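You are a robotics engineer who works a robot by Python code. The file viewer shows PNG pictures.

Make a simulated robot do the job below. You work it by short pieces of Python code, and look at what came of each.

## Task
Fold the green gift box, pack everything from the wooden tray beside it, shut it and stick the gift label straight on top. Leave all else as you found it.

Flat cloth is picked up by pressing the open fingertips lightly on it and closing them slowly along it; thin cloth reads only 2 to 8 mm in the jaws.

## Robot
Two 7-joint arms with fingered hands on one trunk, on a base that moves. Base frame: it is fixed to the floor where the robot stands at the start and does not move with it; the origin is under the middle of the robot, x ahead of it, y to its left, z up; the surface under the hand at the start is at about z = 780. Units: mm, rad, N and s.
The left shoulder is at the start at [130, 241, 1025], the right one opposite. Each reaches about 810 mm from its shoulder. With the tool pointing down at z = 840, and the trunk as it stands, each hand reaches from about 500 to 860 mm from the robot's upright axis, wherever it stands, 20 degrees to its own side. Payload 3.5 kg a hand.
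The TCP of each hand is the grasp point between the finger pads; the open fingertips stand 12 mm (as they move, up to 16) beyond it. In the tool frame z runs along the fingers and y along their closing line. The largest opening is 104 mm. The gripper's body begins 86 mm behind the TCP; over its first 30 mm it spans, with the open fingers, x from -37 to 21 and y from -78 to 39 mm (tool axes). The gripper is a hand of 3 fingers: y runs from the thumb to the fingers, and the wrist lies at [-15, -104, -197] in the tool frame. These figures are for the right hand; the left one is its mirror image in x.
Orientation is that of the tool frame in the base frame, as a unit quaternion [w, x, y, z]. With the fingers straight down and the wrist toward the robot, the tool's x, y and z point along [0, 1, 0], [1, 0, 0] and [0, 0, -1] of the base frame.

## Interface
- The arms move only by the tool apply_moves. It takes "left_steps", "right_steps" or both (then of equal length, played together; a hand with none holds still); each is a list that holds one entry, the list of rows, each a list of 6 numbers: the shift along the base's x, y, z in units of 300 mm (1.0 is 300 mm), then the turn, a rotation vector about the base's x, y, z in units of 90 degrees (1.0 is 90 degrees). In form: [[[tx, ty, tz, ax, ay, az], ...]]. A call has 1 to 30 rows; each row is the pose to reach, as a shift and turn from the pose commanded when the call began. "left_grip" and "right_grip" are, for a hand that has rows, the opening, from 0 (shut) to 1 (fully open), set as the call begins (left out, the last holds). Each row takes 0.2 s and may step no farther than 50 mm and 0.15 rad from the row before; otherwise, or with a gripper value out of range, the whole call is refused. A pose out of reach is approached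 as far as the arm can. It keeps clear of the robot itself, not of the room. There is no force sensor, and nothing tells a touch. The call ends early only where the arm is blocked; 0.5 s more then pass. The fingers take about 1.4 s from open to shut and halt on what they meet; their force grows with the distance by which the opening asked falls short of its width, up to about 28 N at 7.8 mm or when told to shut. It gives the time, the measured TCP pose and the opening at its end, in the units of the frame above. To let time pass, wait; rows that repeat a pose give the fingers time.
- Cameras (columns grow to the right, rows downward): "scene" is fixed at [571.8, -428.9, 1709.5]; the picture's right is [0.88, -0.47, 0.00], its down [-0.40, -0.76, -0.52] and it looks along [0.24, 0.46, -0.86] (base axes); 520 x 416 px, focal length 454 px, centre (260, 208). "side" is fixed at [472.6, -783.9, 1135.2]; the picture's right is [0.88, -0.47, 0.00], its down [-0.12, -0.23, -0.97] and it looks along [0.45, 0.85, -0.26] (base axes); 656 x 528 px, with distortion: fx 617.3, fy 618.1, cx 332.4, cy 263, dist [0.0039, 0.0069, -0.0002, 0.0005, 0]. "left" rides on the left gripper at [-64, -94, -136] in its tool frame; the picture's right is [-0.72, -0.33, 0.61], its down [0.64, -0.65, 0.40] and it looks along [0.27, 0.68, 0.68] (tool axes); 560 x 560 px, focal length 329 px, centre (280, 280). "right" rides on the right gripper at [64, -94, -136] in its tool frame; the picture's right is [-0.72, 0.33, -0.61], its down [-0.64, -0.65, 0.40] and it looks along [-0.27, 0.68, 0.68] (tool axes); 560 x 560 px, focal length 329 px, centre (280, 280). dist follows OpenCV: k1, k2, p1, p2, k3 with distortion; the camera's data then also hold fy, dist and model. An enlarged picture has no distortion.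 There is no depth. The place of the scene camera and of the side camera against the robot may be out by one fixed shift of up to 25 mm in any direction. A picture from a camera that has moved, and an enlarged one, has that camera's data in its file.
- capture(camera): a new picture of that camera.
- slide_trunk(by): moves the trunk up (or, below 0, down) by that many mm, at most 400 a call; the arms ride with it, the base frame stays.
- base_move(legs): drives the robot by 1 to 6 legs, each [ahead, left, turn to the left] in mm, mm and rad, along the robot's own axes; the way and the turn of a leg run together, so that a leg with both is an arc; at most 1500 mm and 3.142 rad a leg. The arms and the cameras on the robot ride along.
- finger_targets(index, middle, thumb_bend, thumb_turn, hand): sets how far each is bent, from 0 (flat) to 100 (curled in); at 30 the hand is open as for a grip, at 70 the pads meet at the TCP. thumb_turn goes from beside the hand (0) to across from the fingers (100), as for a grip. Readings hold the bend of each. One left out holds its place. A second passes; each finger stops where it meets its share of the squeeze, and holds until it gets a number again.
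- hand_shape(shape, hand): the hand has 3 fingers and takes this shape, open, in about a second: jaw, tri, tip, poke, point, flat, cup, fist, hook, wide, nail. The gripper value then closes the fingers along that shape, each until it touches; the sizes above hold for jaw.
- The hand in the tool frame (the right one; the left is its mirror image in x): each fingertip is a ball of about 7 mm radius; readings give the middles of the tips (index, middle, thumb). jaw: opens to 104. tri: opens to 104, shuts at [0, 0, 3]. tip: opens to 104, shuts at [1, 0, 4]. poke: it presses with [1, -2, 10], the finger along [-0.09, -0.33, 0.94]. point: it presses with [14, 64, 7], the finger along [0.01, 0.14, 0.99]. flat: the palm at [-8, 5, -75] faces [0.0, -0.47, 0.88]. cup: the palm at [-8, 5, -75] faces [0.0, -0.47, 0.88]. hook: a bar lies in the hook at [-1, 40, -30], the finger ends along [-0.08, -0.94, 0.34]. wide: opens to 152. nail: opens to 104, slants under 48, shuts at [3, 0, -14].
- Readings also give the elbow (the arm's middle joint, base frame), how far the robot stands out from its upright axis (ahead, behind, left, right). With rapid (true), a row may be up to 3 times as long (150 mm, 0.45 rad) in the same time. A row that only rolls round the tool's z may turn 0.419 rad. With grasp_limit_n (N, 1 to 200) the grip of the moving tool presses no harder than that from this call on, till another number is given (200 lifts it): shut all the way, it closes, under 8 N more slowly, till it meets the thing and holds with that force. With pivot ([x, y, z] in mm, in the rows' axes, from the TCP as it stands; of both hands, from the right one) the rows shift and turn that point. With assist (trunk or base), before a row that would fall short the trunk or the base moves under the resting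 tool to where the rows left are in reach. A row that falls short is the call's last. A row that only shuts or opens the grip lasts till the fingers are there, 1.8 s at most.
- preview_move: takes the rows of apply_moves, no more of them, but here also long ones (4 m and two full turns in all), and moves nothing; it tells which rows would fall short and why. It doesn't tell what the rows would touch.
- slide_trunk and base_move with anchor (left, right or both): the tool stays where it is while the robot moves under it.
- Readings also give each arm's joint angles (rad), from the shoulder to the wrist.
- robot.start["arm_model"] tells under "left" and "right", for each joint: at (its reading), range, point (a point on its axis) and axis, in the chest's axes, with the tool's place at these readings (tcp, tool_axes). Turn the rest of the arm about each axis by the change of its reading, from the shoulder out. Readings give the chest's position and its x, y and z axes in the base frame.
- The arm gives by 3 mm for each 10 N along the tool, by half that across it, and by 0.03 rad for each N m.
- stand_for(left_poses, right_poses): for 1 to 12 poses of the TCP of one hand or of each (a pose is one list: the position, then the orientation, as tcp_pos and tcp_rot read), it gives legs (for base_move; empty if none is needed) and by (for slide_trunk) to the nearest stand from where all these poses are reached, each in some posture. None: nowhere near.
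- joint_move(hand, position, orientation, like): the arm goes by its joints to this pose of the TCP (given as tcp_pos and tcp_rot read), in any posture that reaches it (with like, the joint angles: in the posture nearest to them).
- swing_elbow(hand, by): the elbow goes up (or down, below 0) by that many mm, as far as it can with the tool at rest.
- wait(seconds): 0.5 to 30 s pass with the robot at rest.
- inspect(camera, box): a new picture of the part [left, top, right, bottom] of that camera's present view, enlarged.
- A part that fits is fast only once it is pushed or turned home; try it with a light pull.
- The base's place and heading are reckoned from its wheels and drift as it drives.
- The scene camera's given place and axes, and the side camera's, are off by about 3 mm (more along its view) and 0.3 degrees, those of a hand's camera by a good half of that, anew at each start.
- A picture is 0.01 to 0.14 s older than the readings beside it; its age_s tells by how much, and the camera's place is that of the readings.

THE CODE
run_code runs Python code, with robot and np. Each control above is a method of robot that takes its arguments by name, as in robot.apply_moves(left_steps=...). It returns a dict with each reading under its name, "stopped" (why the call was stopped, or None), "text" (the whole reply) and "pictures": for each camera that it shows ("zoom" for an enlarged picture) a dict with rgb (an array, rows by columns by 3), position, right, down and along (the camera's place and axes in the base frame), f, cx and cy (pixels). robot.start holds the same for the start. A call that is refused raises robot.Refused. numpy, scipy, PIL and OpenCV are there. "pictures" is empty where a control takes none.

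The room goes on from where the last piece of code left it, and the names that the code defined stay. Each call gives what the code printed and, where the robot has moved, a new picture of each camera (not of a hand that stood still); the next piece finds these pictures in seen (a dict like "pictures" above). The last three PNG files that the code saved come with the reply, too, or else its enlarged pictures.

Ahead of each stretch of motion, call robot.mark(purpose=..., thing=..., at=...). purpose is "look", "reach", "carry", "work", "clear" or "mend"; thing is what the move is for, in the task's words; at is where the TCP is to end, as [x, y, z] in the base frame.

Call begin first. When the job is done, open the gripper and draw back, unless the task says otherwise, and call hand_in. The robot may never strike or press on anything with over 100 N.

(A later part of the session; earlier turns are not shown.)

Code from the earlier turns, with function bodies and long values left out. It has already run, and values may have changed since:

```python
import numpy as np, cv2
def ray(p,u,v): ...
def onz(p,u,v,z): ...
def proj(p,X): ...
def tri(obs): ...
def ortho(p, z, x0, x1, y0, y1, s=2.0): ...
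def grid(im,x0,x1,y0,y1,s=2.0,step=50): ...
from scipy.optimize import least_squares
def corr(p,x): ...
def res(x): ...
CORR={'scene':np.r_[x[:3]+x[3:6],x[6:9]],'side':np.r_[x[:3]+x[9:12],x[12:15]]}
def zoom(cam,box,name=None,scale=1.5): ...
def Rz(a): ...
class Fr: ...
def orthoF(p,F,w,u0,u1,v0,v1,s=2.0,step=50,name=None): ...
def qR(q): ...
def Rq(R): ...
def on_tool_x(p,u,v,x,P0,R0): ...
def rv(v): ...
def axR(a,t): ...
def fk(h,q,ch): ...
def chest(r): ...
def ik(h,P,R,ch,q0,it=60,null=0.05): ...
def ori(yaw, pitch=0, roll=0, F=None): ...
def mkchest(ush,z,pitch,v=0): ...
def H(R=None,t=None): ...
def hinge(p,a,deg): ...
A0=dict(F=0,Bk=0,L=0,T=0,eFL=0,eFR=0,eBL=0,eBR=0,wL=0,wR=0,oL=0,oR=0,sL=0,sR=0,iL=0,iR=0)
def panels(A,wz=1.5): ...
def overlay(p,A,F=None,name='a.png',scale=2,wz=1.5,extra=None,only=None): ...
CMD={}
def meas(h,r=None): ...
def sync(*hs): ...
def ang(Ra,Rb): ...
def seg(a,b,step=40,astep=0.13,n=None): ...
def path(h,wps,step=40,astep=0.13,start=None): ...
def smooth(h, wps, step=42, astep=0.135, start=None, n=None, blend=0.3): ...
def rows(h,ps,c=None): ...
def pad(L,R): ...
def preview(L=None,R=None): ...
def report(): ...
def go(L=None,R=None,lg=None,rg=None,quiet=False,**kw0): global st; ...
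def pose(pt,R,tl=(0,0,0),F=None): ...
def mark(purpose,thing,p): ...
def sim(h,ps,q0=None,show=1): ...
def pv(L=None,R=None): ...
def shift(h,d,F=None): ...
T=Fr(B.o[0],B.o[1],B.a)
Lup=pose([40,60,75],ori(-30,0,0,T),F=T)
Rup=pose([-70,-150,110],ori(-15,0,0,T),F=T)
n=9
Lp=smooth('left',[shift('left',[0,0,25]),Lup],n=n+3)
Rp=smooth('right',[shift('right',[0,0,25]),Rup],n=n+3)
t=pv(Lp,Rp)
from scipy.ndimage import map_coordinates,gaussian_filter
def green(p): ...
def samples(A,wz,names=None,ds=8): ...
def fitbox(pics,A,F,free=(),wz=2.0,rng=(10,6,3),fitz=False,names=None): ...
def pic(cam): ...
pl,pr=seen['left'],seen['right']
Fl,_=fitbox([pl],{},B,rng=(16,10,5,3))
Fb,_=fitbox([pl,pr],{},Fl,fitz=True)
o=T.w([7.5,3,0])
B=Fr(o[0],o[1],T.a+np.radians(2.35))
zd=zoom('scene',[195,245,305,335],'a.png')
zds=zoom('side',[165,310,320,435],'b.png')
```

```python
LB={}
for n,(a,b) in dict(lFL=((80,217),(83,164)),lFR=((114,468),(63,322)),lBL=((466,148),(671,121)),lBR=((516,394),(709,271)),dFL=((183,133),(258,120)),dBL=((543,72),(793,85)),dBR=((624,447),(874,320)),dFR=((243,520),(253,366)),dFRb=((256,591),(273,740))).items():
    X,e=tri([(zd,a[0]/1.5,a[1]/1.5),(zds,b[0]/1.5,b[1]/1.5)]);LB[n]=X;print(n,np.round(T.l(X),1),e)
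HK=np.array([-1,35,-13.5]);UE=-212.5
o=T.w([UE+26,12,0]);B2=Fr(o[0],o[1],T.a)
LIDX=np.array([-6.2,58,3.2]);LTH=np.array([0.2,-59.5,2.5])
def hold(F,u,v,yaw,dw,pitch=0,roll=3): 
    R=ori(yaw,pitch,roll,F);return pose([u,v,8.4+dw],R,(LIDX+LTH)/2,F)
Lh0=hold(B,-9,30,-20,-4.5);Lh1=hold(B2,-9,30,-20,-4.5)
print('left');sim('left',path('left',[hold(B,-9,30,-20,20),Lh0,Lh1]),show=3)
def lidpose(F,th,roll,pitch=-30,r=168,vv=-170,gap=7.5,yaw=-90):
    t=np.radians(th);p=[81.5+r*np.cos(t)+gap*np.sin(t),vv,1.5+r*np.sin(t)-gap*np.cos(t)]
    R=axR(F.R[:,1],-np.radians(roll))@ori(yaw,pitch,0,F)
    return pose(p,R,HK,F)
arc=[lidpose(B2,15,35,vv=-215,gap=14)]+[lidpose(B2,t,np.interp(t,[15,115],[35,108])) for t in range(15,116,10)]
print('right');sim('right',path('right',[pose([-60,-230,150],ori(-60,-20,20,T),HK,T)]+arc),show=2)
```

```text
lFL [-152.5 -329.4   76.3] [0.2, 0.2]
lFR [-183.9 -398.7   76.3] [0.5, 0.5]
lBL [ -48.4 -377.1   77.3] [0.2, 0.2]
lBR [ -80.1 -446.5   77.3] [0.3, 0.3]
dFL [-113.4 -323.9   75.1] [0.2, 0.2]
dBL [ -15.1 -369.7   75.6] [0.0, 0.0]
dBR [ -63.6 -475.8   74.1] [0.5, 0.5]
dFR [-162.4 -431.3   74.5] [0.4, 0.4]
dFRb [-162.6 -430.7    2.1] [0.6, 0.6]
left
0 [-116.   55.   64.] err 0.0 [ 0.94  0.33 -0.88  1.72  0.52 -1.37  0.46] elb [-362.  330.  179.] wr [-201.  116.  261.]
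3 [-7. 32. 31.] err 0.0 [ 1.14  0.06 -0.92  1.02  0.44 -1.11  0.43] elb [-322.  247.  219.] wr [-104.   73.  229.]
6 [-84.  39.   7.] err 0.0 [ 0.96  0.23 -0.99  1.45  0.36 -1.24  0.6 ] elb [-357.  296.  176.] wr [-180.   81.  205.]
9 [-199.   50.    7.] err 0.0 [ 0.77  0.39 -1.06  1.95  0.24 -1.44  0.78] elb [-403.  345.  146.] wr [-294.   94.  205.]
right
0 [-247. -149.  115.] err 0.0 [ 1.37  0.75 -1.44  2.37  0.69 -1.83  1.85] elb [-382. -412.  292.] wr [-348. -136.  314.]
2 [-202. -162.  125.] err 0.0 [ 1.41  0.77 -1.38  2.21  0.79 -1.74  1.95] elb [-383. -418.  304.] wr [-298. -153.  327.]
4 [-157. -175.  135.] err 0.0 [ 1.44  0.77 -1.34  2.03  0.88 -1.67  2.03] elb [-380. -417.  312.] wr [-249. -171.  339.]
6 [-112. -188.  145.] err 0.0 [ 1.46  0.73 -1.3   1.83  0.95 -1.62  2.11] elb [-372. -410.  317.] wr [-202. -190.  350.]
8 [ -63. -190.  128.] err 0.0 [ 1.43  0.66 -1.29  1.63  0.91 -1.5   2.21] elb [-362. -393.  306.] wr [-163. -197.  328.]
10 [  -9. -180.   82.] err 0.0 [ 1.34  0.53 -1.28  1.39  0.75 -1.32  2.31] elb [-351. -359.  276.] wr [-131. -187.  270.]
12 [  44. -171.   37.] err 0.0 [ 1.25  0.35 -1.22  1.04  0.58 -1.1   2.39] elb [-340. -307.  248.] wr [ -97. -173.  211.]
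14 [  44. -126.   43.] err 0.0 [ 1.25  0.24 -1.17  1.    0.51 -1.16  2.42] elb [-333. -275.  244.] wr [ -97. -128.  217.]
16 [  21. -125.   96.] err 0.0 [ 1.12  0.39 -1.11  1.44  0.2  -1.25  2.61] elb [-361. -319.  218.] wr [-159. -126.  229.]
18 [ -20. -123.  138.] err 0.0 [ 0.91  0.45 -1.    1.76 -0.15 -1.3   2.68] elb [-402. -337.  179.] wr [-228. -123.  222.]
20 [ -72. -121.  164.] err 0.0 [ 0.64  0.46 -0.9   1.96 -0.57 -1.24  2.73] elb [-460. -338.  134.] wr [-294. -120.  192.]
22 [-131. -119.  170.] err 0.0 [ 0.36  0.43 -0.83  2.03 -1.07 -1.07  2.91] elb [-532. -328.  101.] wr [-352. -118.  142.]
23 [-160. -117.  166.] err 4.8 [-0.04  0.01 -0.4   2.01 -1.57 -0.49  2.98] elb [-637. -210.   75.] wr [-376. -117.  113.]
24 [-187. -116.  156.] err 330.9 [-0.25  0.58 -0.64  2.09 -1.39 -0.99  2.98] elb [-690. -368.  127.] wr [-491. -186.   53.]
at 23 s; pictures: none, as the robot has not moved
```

```python
La=smooth('left',[hold(B,-20,32,-20,30),hold(B,-9,30,-20,8)])+seg(hold(B,-9,30,-20,8),Lh0,n=3)
Rw=lidpose(B2,30,35,vv=-222,gap=14)
Ra=smooth('right',[pose([-80,-215,135],ori(-60,-20,20,T),HK,T),Rw],n=len(La))
t=pv(La,Ra);print(len(La),t)
if t=='ok':
    mark('reach','green gift box: base',Lh0)
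    go(La,Ra)
    Lb=smooth('left',[Lh1],n=14);t=pv(Lb);print(t)
    if t=='ok':
        mark('work','green gift box: draw it over the table edge',Lh1)
        go(Lb)
        Bn,_=fitbox([pic('scene'),pic('side')],{},B2,rng=(12,6,3))
```

```text
8 ok
Traceback (most recent call last):
  File "code30", line 8, in <module>
    go(La,Ra)
    ~~^^^^^^^
  File "code14", line 68, in go
    st=robot.apply_moves(**kw)
Refused: row 2 steps farther than a row can; nothing moved
at 23 s; pictures: scene, side
```

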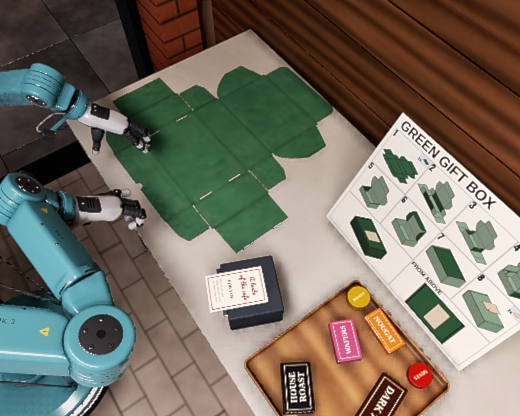

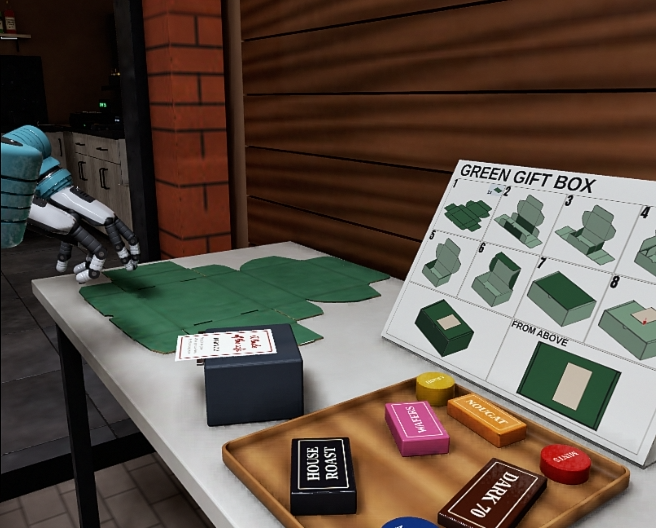

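```python
_smooth=smooth
def smooth(h,wps,n=None,**kw):
    a=_smooth(h,wps,**kw)
    return a if (n is None or n<=len(a)) else _smooth(h,wps,n=n,**kw)
def both(Lw,Rw_,n=None,**kw):
    n=max(len(smooth('left',Lw,n=n,**kw)),len(smooth('right',Rw_,n=n,**kw)))
    return smooth('left',Lw,n=n,**kw),smooth('right',Rw_,n=n,**kw)
mark('reach','green gift box: base',Lh0)
go(La,None)
Lb,Rb=both([Lh1],[pose([-80,-215,135],ori(-60,-20,20,T),HK,T),Rw],n=14);t=pv(Lb,Rb);print(t,len(Lb))
if t=='ok':
    mark('work','green gift box: draw it over the table edge',Lh1)
    go(Lb,Rb)
    Bn,_=fitbox([pic('scene'),pic('side')],{},B2,rng=(12,6,3))
```

```text
["left joints allow a turn about the tool's z of: [0.698, -0.873]"]
l tcp [-6.7 32.4 10.5] meas-cmd [ 0.6 -0.1  3.6] rot [-0.2 -0.3 -0.1] open 100.3 q [1.1, 0.04, -0.87, 0.97, 0.39, -1.05, 0.4]
   tips [[45.3, 6.5, 7.1], [51.8, 22.0, 8.1], [-61.7, 52.9, 7.8]] [31.0, 31.0, 32.0, 97.0]
r tcp [-270.  -143.1  111.8] meas-cmd [-0.9 -0.   1.7] rot [-0.  -0.2 -0. ] open 39.8 q [1.34, 0.72, -1.47, 2.44, 0.63, -1.89, 1.8]
   tips [[-235.3, -145.3, 127.9], [-237.7, -163.3, 122.6], [-209.5, -110.6, 153.7]] [58.0, 52.0, 78.0, 13.0]
ok 14
["left joints allow a turn about the tool's z of: [3.665, -1.047]", "right joints allow a turn about the tool's z of: [0.873, -2.618]"]
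l tcp [-198.7   49.5    9.6] meas-cmd [ 0.8 -0.1  2.7] rot [-0.1 -0.6 -0. ] open 102.6 q [0.7, 0.35, -0.98, 1.96, 0.19, -1.46, 0.7]
   tips [[-147.7, 21.7, 6.4], [-140.3, 37.9, 7.2], [-254.6, 72.7, 7.4]] [31.0, 31.0, 29.0, 97.0]
r tcp [  29.2 -176.3   79.8] meas-cmd [-1.   1.   1.1] rot [-0.  -0.   0.1] open 39.8 q [1.24, 0.42, -1.11, 1.24, 0.56, -1.26, 2.38]
   tips [[36.0, -214.0, 82.0], [24.8, -213.5, 66.8], [59.7, -240.3, 117.8]] [58.0, 52.0, 78.0, 13.0]
n [132, 110] med 1.93 in T [-173.6    6.3   -0. ] -2.36 {}
at 28 s; pictures: scene, right, left, side
```

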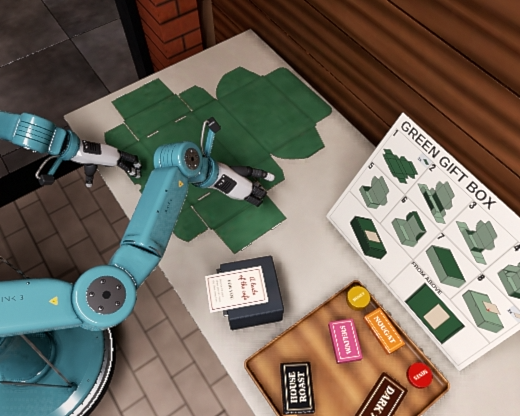

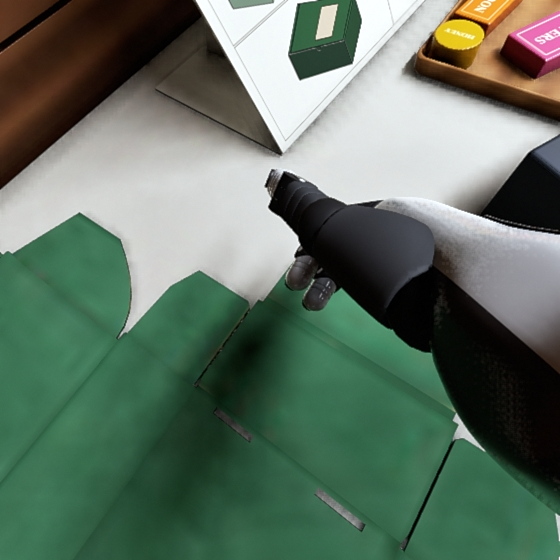

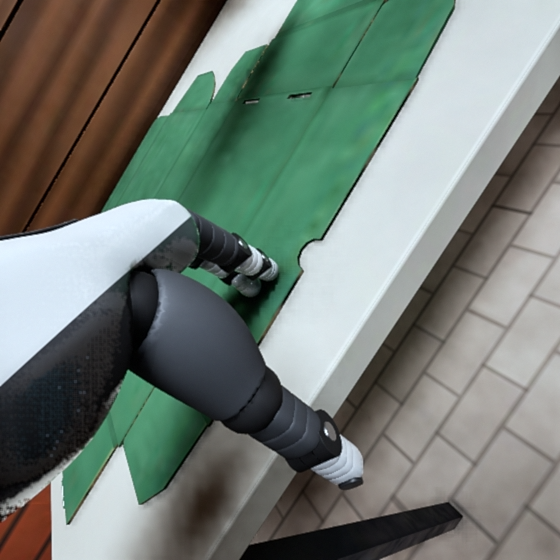

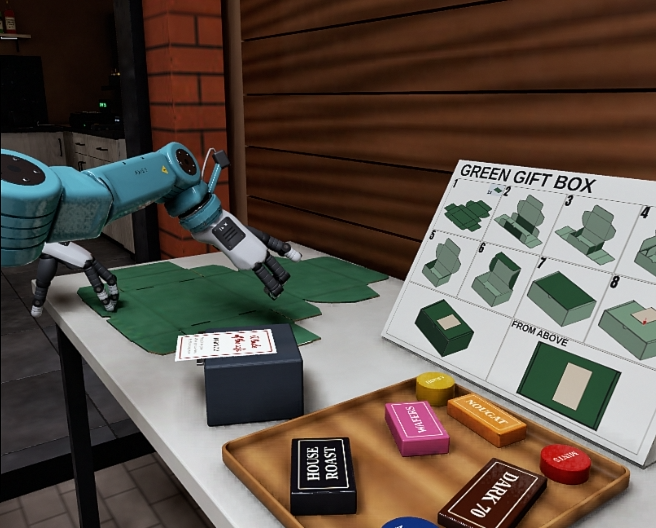

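```python
Bn,_=fitbox([pic('scene'),pic('side')],{},B,rng=(6,3));B=Bn
MID=np.array([-9.9,36.8,-10.9])
RLd=ori(0,-6,3,T);RRd=ori(-30,0,8,T)
def Ld(u,w): return pose([u,250,w],RLd,LIDX,T)
def Rd_(u,w): return pose([u,-240,w],RRd,MID,T)
La,Ra=both([shift('left',[0,0,30]),Ld(70,55),Ld(92,22)],[Rd_(95,55),Rd_(113,22)])
La+=seg(La[-1],Ld(92,1),n=3);Ra+=seg(Ra[-1],Rd_(113,1.5),n=3)
t=pv(La,Ra);print(len(La),t)
if t=='ok':
    mark('mend','green gift box: back edges of the side flaps',Ld(92,1))
    go(La,Ra)
    zoom('side',[280,290,360,355],'a.png');zoom('left',[200,220,330,350],'b.png');
```

```text
n [398, 302] med 0.55 in T [ 3.2  3.1 -0. ] 2.21 {}
13 right hand would fall short: row 11, 12, 13 (row 11: the arm is stretched; short by 6.0 mm and 0.0 rad; the last pose is in reach with the trunk moved by -100.0 mm; with assist the robot looks for a place from which the rows are in reach)
at 28 s; pictures: scene, side
```

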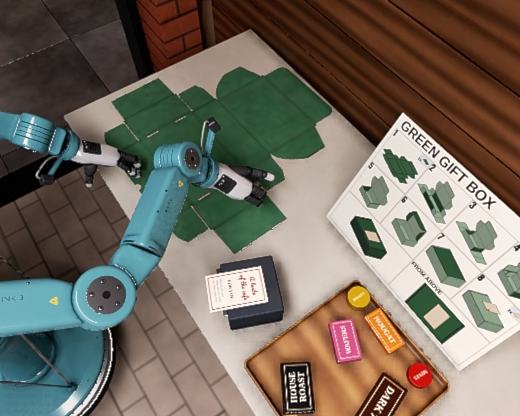

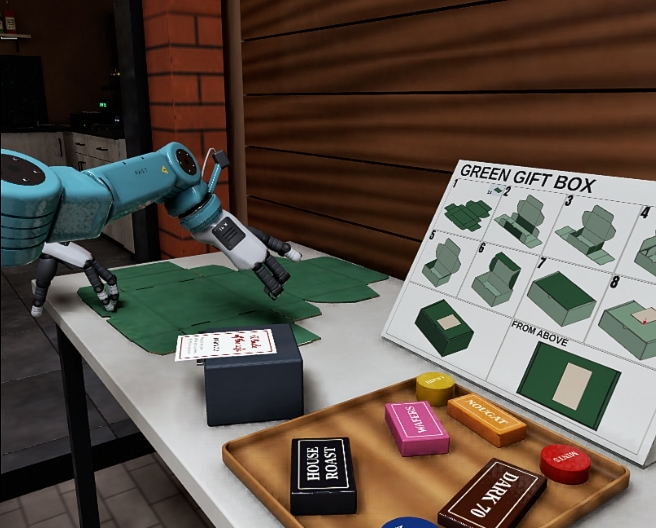

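```python
RRd=ori(-30,12,12,T);RLd=ori(0,-5,3,T)
La,Ra=both([shift('left',[0,0,30]),Ld(65,55),Ld(87,22)],[Rd_(90,55),Rd_(107,22)])
La+=seg(La[-1],Ld(87,0.5),n=3);Ra+=seg(Ra[-1],Rd_(107,1.5),n=3)
t=pv(La,Ra);print(len(La),t)
if t=='ok':
    mark('mend','green gift box: back edges of the side flaps',Ld(87,1))
    go(La,Ra)
    zoom('side',[280,290,360,355],'a.png');zoom('left',[200,220,330,350],'b.png');
```

```text
13 ok
["left joints allow a turn about the tool's z of: [0.524, -0.873]", "right joints allow a turn about the tool's z of: [0.349, -0.698]"]
l tcp [ 37.8 252.2  13.3] meas-cmd [1.7 0.4 4.2] rot [-0.3 -0.6 -0.4] open 102.2 q [1.13, 0.32, -0.69, 0.87, 0.52, -1.08, 0.28]
   tips [[94.7, 243.2, 5.1], [96.2, 261.0, 5.7], [-22.7, 255.1, 16.4]] [31.0, 31.0, 29.0, 97.0]
r tcp [  71.2 -218.5  -11.3] meas-cmd [-0.6  0.   3.3] rot [-0.  -0.1 -0.3] open 40.0 q [1.29, 0.25, -1.45, 0.71, 0.37, -0.78, 1.58]
   tips [[98.4, -230.6, 12.8], [93.8, -247.6, 5.0], [122.9, -205.2, 48.9]] [58.0, 53.0, 78.0, 13.0]
at 31 s; pictures: scene, right, left, side, a.png, b.png
```

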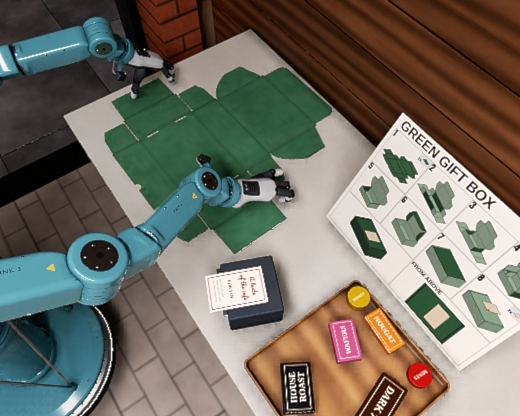

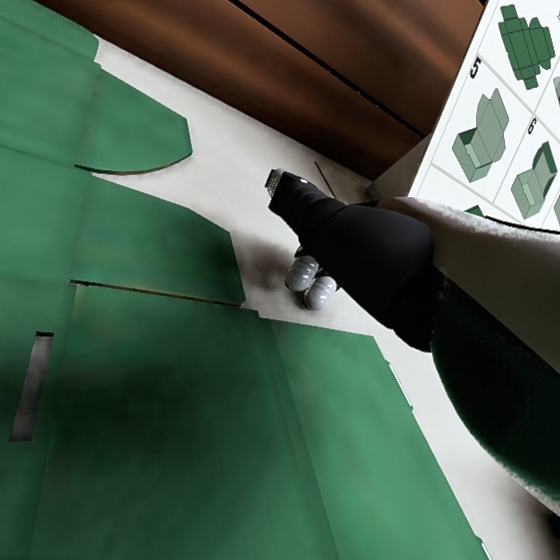

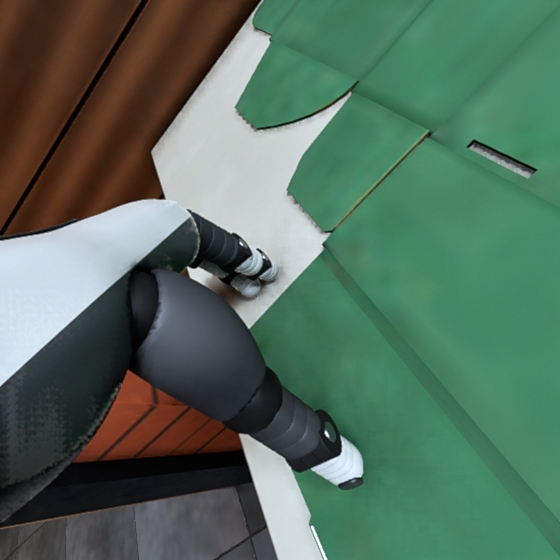

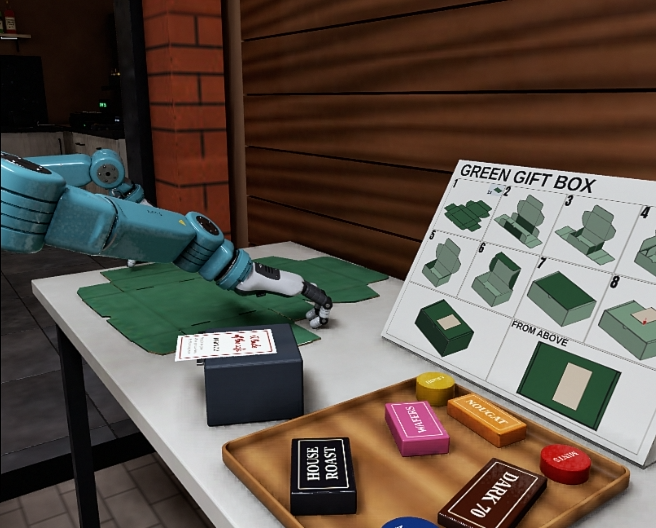

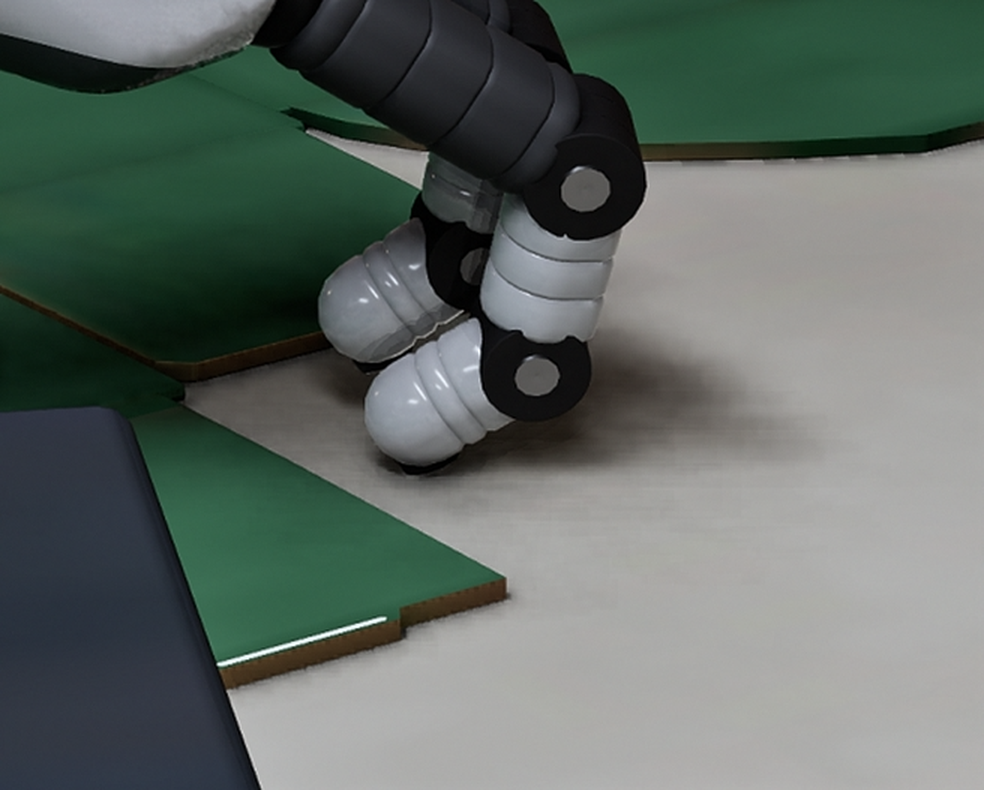

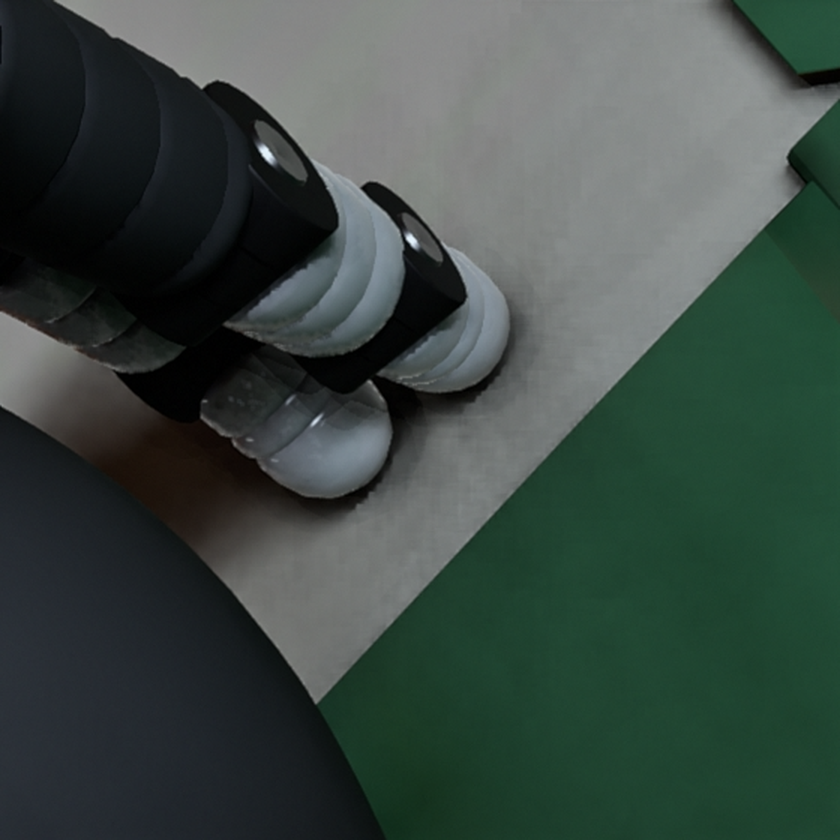

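```python
mark('work','green gift box: draw it over the table edge',Ld(-104,1))
La=seg(CMD['left'],Ld(35,1),n=5);Ra=seg(CMD['right'],Rd_(40,1.5),n=5)
go(La,Ra)
o=T.w([-44,3,0]);Bg=Fr(o[0],o[1],T.a+0.01)
Bn,_=fitbox([pic('scene'),pic('side')],{},Bg,rng=(10,6,3))
```

```text
["left joints allow a turn about the tool's z of: [1.047, -1.396]", "right joints allow a turn about the tool's z of: [1.047, -1.745]"]
l tcp [-13.9 254.5  12.2] meas-cmd [2.  0.8 2.6] rot [-0.3 -0.8 -0.4] open 102.9 q [0.95, 0.46, -0.67, 1.28, 0.49, -1.22, 0.42]
   tips [[43.1, 245.6, 4.2], [44.6, 263.3, 4.7], [-74.1, 257.5, 14.8]] [30.0, 31.0, 29.0, 97.0]
r tcp [   5.5 -216.3  -11.3] meas-cmd [ 0.6 -0.3  3.3] rot [-0.2 -0.5  0. ] open 39.7 q [1.23, 0.5, -1.48, 1.25, 0.25, -1.03, 1.77]
   tips [[32.6, -228.1, 13.0], [28.1, -245.2, 5.2], [56.8, -202.6, 49.1]] [58.0, 53.0, 78.0, 13.0]
n [351, 257] med 0.51 in T [-41.8   5.6  -0. ] 0.38 {}
at 33 s; pictures: scene, right, left, side
```

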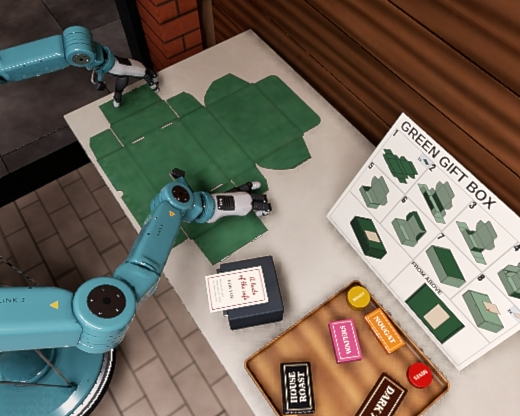

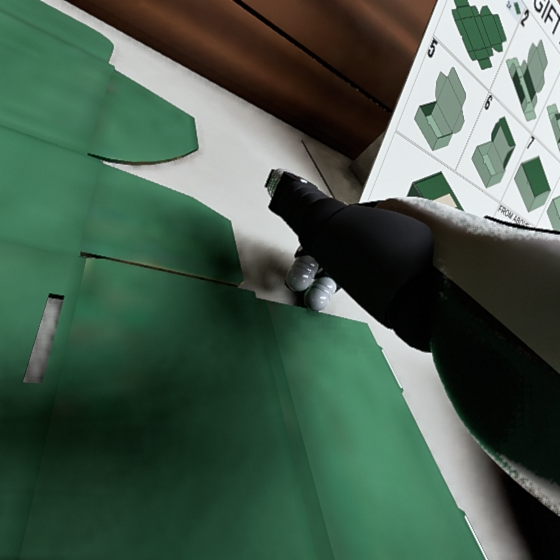

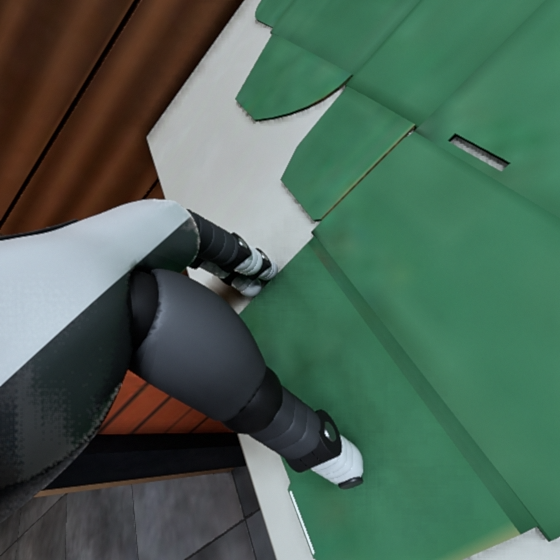

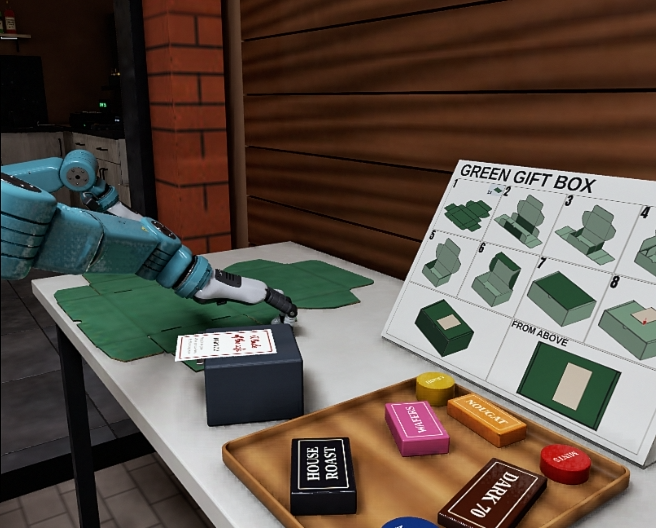

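```python
La,Ra=both([Ld(35-143.5,0.3)],[Rd_(40-146.5,1.3)],n=11)
t=pv(La,Ra);print(t)
if t=='ok':
    go(La,Ra)
    o=T.w([-186.5,6,0]);Bg=Fr(o[0],o[1],T.a)
    B,_=fitbox([pic('scene'),pic('side')],{},Bg,rng=(10,6,3))
    fitbox([pic('left'),pic('right')],{},B,rng=(10,6,3))
```

```text
ok
["left joints allow a turn about the tool's z of: [3.491, -1.745]", "right joints allow a turn about the tool's z of: [1.571, -6.283]"]
l tcp [-156.5  259.2   12.8] meas-cmd [ 2.8 -0.1  3.9] rot [-0.3 -1.3  0. ] open 101.2 q [0.57, 0.74, -0.62, 1.98, 0.44, -1.4, 0.71]
   tips [[-98.8, 251.5, 7.1], [-95.9, 268.2, 5.3], [-216.7, 261.7, 14.8]] [31.0, 30.0, 29.0, 97.0]
r tcp [-140.  -210.7  -10.8] meas-cmd [ 1.5 -0.4  4. ] rot [-0.1 -0.8 -0.1] open 40.1 q [1.08, 0.78, -1.54, 1.92, 0.06, -1.39, 1.99]
   tips [[-113.1, -222.6, 13.7], [-117.5, -239.7, 5.8], [-89.1, -197.2, 50.0]] [58.0, 53.0, 78.0, 13.0]
n [333, 269] med 0.63 in T [-186.3    7.    -0. ] -0.06 {}
n [75, 83] med 0.84 in T [-186.     3.8   -0. ] 0.25 {}
at 35 s; pictures: scene, right, left, side
```

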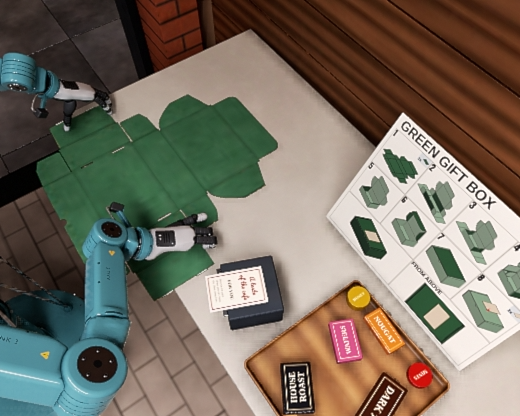

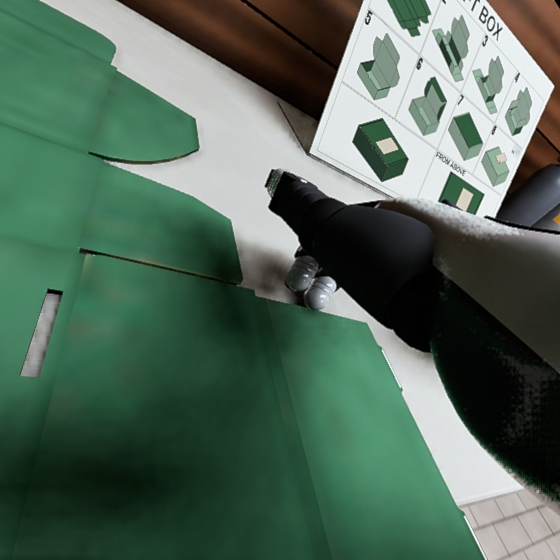

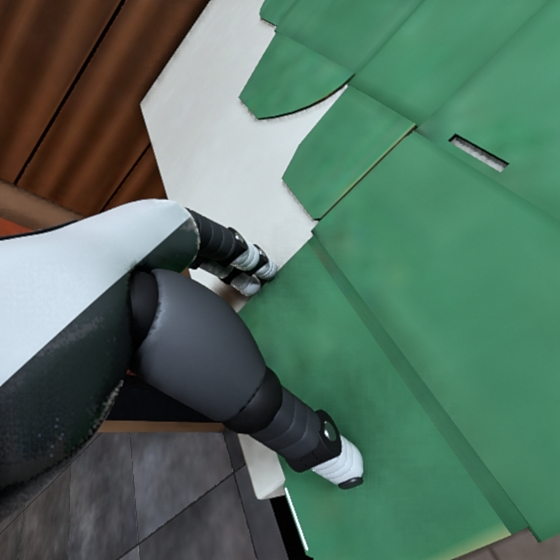

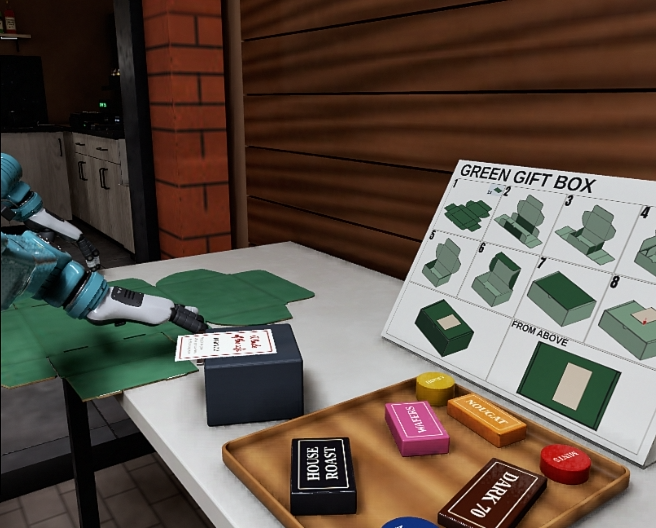

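```python
o=T.w([-186.2,6,0]);B=Fr(o[0],o[1],T.a)
def rotp(p,pt,ax,deg,F=None):
    F=F or B;Rr=axR(F.R@np.array(ax,float),np.radians(deg));c=F.w(pt)
    return (c+Rr@(p[0]-c),Rr@p[1])
Lh=hold(B,-9,30,-20,-1.5)
Rw=lidpose(B,20,35,vv=-222,gap=14)
La,Ra=both([shift('left',[6,0,25]),hold(B,0,90,-15,40),hold(B,-9,30,-20,10)],[shift('right',[8,0,25]),Rw])
La+=seg(La[-1],Lh,n=2)
Lt=[rotp(Lh,[-26,0,-1],[0,-1,0],a) for a in (2,5,8,11,13)]
t=pv(La+Lt,Ra);print(len(La),t)
if t=='ok':
    mark('reach','green gift box: base',Lh)
    go(La,Ra,quiet=True)
    mark('work','green gift box: rock it to raise the lid',Lt[-1])
    go(Lt)
    zoom('side',[0,190,340,420],'a.png',1.8)
```

```text
12 ok
["left joints allow a turn about the tool's z of: [4.189, -1.222]"]
l tcp [-10.2  32.1  15.4] meas-cmd [ 0.1 -0.3  1.6] rot [ 0.   0.3 -0.1] open 100.7 q [0.63, 0.38, -1.07, 2.04, -0.09, -1.38, 0.78]
   tips [[41.8, 7.1, 25.1], [49.3, 22.0, 25.6], [-65.7, 52.5, 2.0]] [32.0, 30.0, 29.0, 97.0]
r tcp [ 240.2 -183.3   51.3] meas-cmd [-1.5  1.6  0.2] rot [ 0.2 -0.   0.2] open 39.8 q [1.21, 0.38, -1.1, 1.12, 0.54, -1.16, 2.33]
   tips [[248.5, -220.6, 53.4], [236.8, -220.4, 36.7], [273.3, -246.1, 89.1]] [58.0, 53.0, 78.0, 13.0]
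at 40 s; pictures: scene, right, left, side, a.png
```

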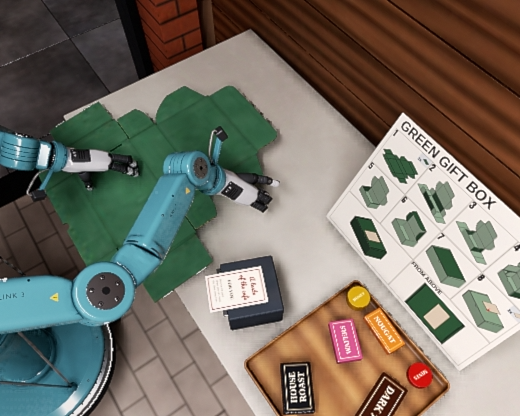

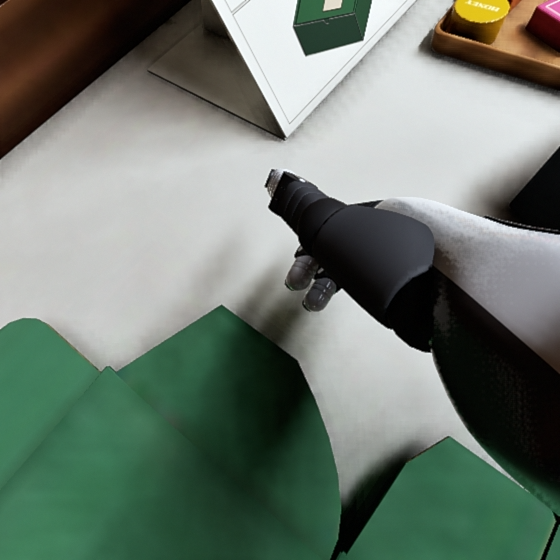

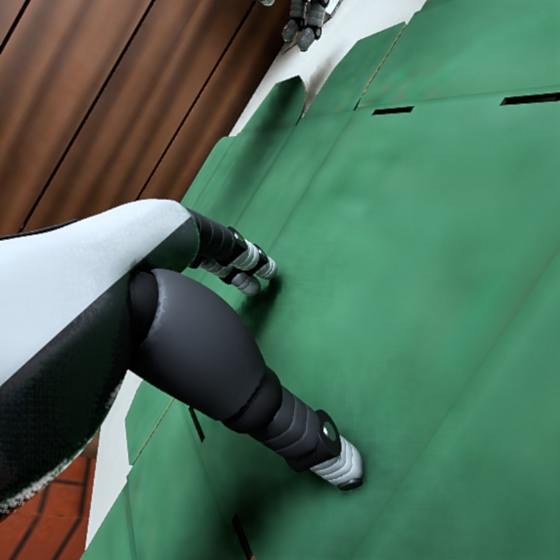

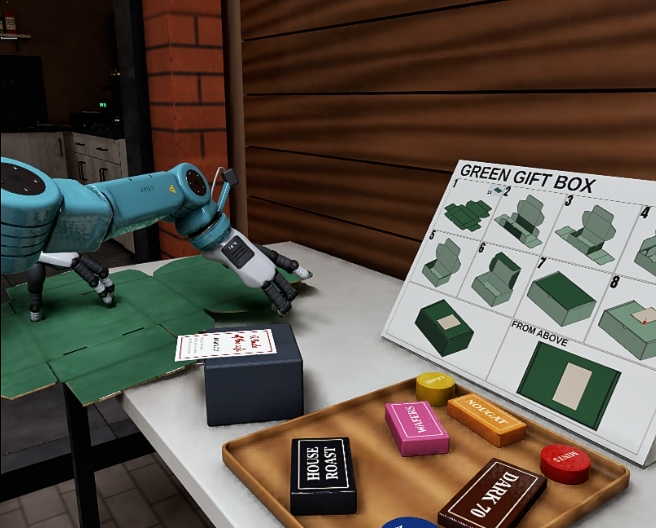

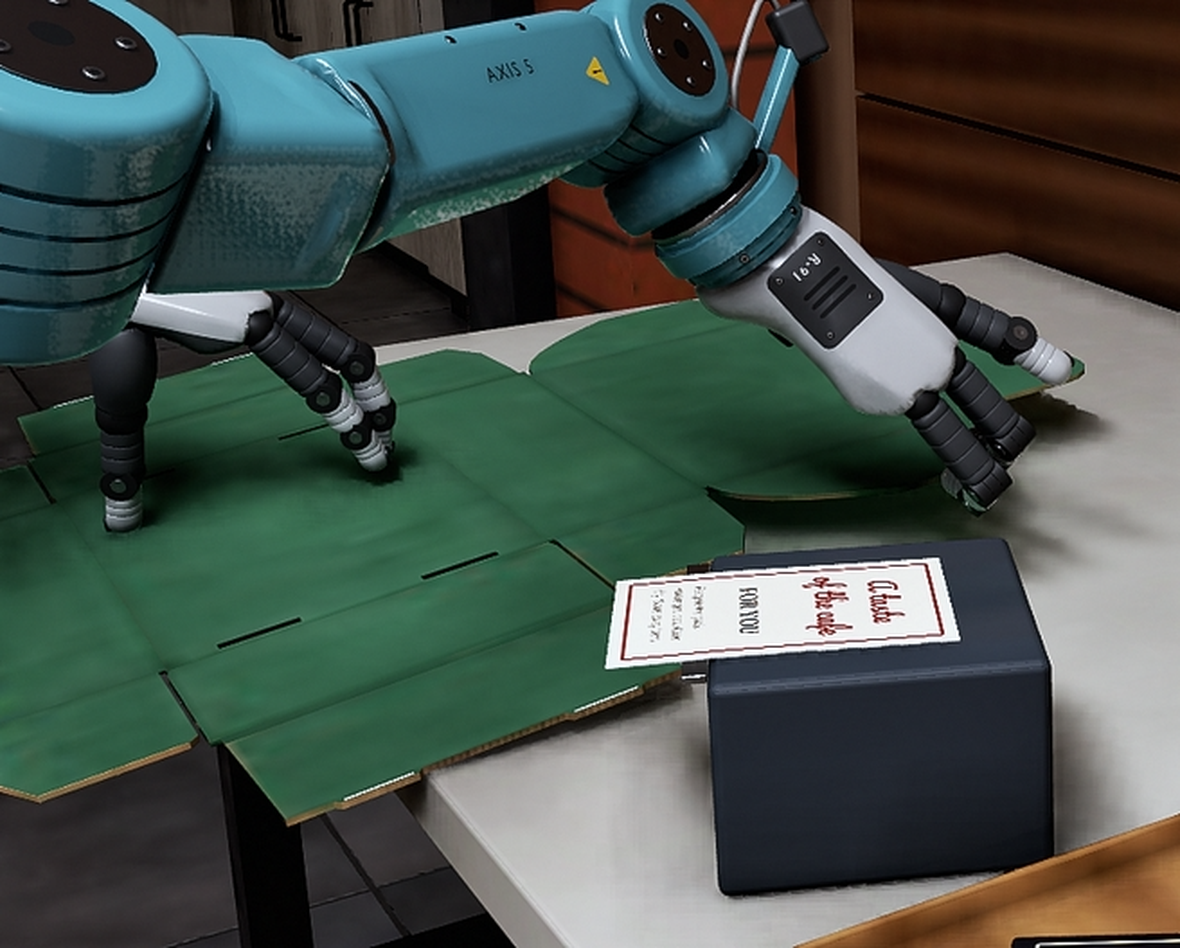

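```python
def on_plane(p,u,v,axis,val,F=None):
    F=F or B;o,d=ray(p,u,v);o=F.l(o);d=F.R.T@d
    return o+d*(val-o[axis])/d[axis]
pr=seen['right'];pl=seen['left']
for n,(u,v,val) in dict(w290=(222,306,-188),w231=(298,361,-188),lid=(108,366,-118),ear143=(448,437,-203),ear155=(408,459,-179)).items(): print(n,np.round(on_plane(pr,u,v,1,val),1))
_panels=panels
def panels(A,wz=1.5):
    P=_panels({k:v for k,v in A.items() if k in A0},wz)
    if A.get('tilt'):
        M=hinge([-26,0,-1],[0,-1,0],A['tilt']);P={k:v@M[:3,:3].T+M[:3,3] for k,v in P.items()}
    return P
ps=[pr,pl,corr(seen['scene'],CORR['scene']),corr(seen['side'],CORR['side'])]
Fx,Ax=fitbox(ps,dict(tilt=11,Bk=-4),B,free=('tilt','Bk','L'),rng=(16,10,5,3))
overlay(pr,Ax,Fx,name='a.png');print(np.round(B.l(Fx.w(panels(Ax)['wR']))))
```

```text
w290 [ 288.4 -188.    27.1]
w231 [ 228.4 -188.    27.4]
lid [ 320.3 -118.    31.5]
ear143 [ 140.6 -203.    17.9]
ear155 [ 161.3 -179.    56.2]
n [50, 109, 277, 167] med 0.59 in T [-187.2    6.2    0. ] 0.04 {'tilt': np.float64(6.9), 'Bk': np.float64(-1.5), 'L': np.float64(-0.1)}
[[ 162. -117.   22.]
 [ 165. -134.   22.]
 [ 176. -151.   23.]
 [ 198. -170.   25.]
 [ 228. -188.   28.]
 [ 287. -188.   34.]
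 [ 312. -117.   36.]]
at 40 s; pictures: a.png
```

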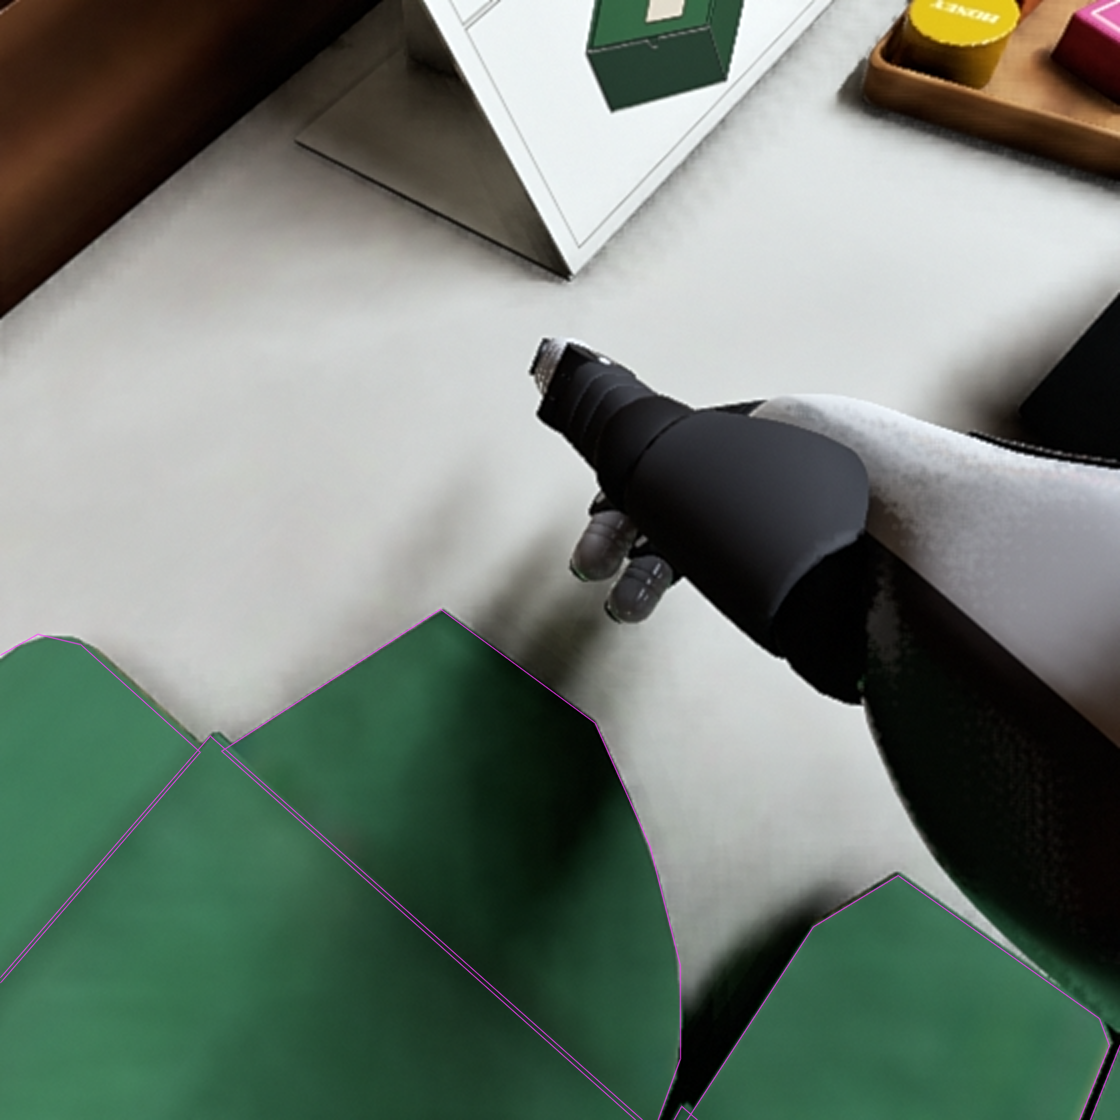

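```python
Lt2=rotp(CMD['left'],[45,10,25],[0,-1,0],2.4)
Lt2=(Lt2[0]+B.R@np.array([-1.5,0,0]),Lt2[1])
Rr0=Rw[1]
Rin0=pose([247,-216,29],Rr0,HK);Rin1=pose([247,-168,29],Rr0,HK)
mark('reach','green gift box: lid wing',Rin1)
go(seg(CMD['left'],Lt2,n=3),seg(CMD['right'],Rin0,n=3),quiet=True)
Fx,Ax=fitbox([pic(c) for c in('right','left','scene','side')],dict(tilt=13,Bk=-1.5),B,free=('tilt','Bk'),rng=(24,12,5,3))
wz=B.l(Fx.w(panels(Ax)['wR']));print(np.round(wz))
if wz[4,2]>47:
    go(None,smooth('right',[Rin1],n=4))
```

```text
n [23, 99, 275, 219] med 0.52 in T [-187.3    6.8    0. ] -0.08 {'tilt': np.float64(12.9), 'Bk': np.float64(-1.6)}
[[ 158. -116.   42.]
 [ 161. -133.   42.]
 [ 172. -150.   44.]
 [ 193. -169.   49.]
 [ 223. -187.   55.]
 [ 281. -188.   66.]
 [ 306. -117.   71.]]
["right joints allow a turn about the tool's z of: [0.524, -1.571]"]
l tcp [-10.7  33.2  13.2] meas-cmd [0.5 0.8 1.7] rot [ 0.2  0.1 -0.1] open 96.9 q [0.61, 0.39, -1.09, 2.05, -0.16, -1.35, 0.8]
   tips [[40.7, 8.0, 25.2], [48.1, 23.0, 26.1], [-63.4, 54.1, -2.3]] [32.0, 30.0, 8.0, 99.0]
r tcp [ 245.  -132.    34.7] meas-cmd [ 0.5 -1.1  0.4] rot [ 0.1 -0.   0.1] open 39.8 q [1.21, 0.22, -1.11, 0.97, 0.47, -1.14, 2.37]
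   tips [[253.4, -169.3, 36.8], [241.6, -169.1, 20.1], [278.2, -194.8, 72.6]] [58.0, 53.0, 78.0, 13.0]
at 43 s; pictures: scene, right, left, side
```

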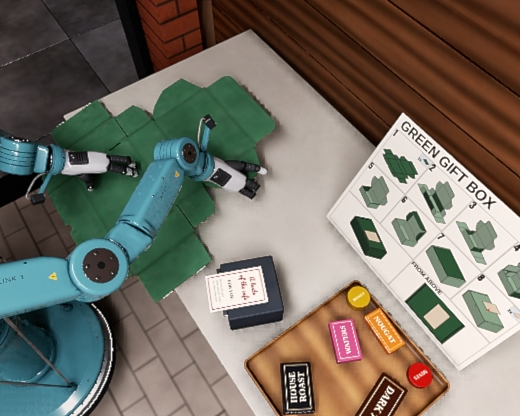

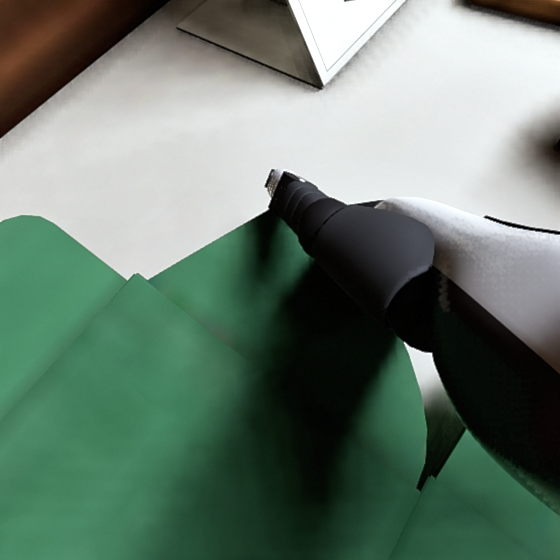

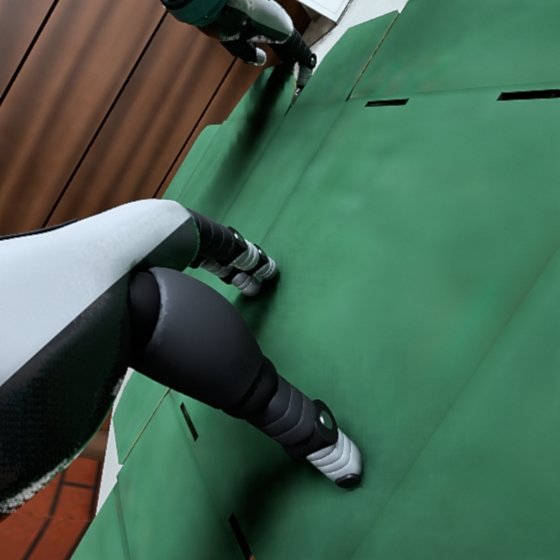

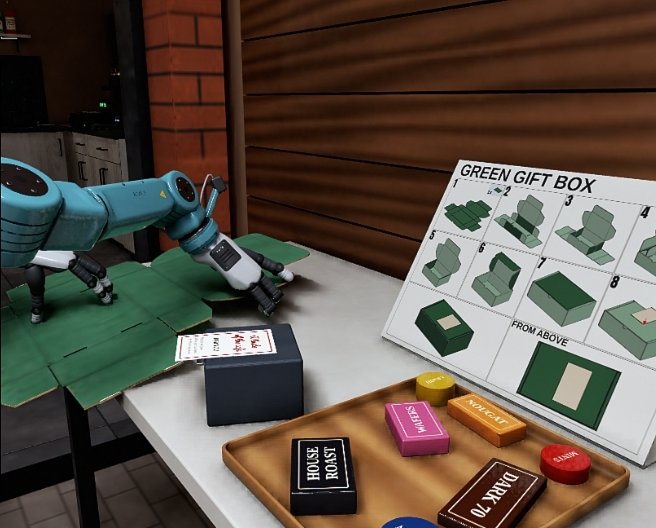

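```python
o=T.w([-187.2,6.6,0]);B=Fr(o[0],o[1],T.a)
IDX=np.array([8.0,33.8,-16.1])
def lidpose(F,th,roll,pitch=-30,r=178,vv=-168,gap=8.5,yaw=-90):
    t=np.radians(th);p=[81.5+r*np.cos(t)+gap*np.sin(t),vv,1.5+r*np.sin(t)-gap*np.cos(t)]
    R=axR(F.R[:,1],-np.radians(roll))@ori(yaw,pitch,0,F)
    return pose(p,R,IDX,F)
lp=lambda t:lidpose(B,t,np.interp(t,[18,118],[35,92]))
Lhh=hold(B,-9,30,-20,-3.5,pitch=-2)
La=seg(CMD['left'],Lhh,n=5);Ra=seg(CMD['right'],lp(20),n=5)
Rb=[lp(t) for t in range(26,120,6)]
print(pv(La,Ra+Rb))
sim('right',Ra+Rb,show=4)
```

```text
ok
0 [ 245. -131.   38.] err 0.0 [ 1.2   0.22 -1.08  0.99  0.44 -1.16  2.37] elb [-132. -288.  234.] wr [ 104. -140.  211.]
4 [ 243. -131.   52.] err 0.0 [ 1.16  0.22 -0.98  1.05  0.37 -1.21  2.34] elb [-136. -289.  226.] wr [ 100. -139.  223.]
8 [ 208. -131.  115.] err 0.0 [ 0.98  0.33 -0.86  1.54  0.09 -1.34  2.44] elb [-172. -326.  189.] wr [  28. -139.  247.]
12 [ 150. -131.  158.] err 0.0 [ 0.71  0.35 -0.73  1.92 -0.24 -1.37  2.42] elb [-229. -333.  138.] wr [ -57. -139.  243.]
16 [  79. -131.  173.] err 0.0 [ 0.35  0.3  -0.65  2.16 -0.64 -1.19  2.42] elb [-320. -322.   92.] wr [-142. -139.  207.]
20 [   8. -131.  157.] err 0.0 [-0.04  0.23 -0.59  2.19 -1.21 -0.81  2.72] elb [-435. -302.   80.] wr [-215. -139.  139.]
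at 43 s; pictures: scene, side
```

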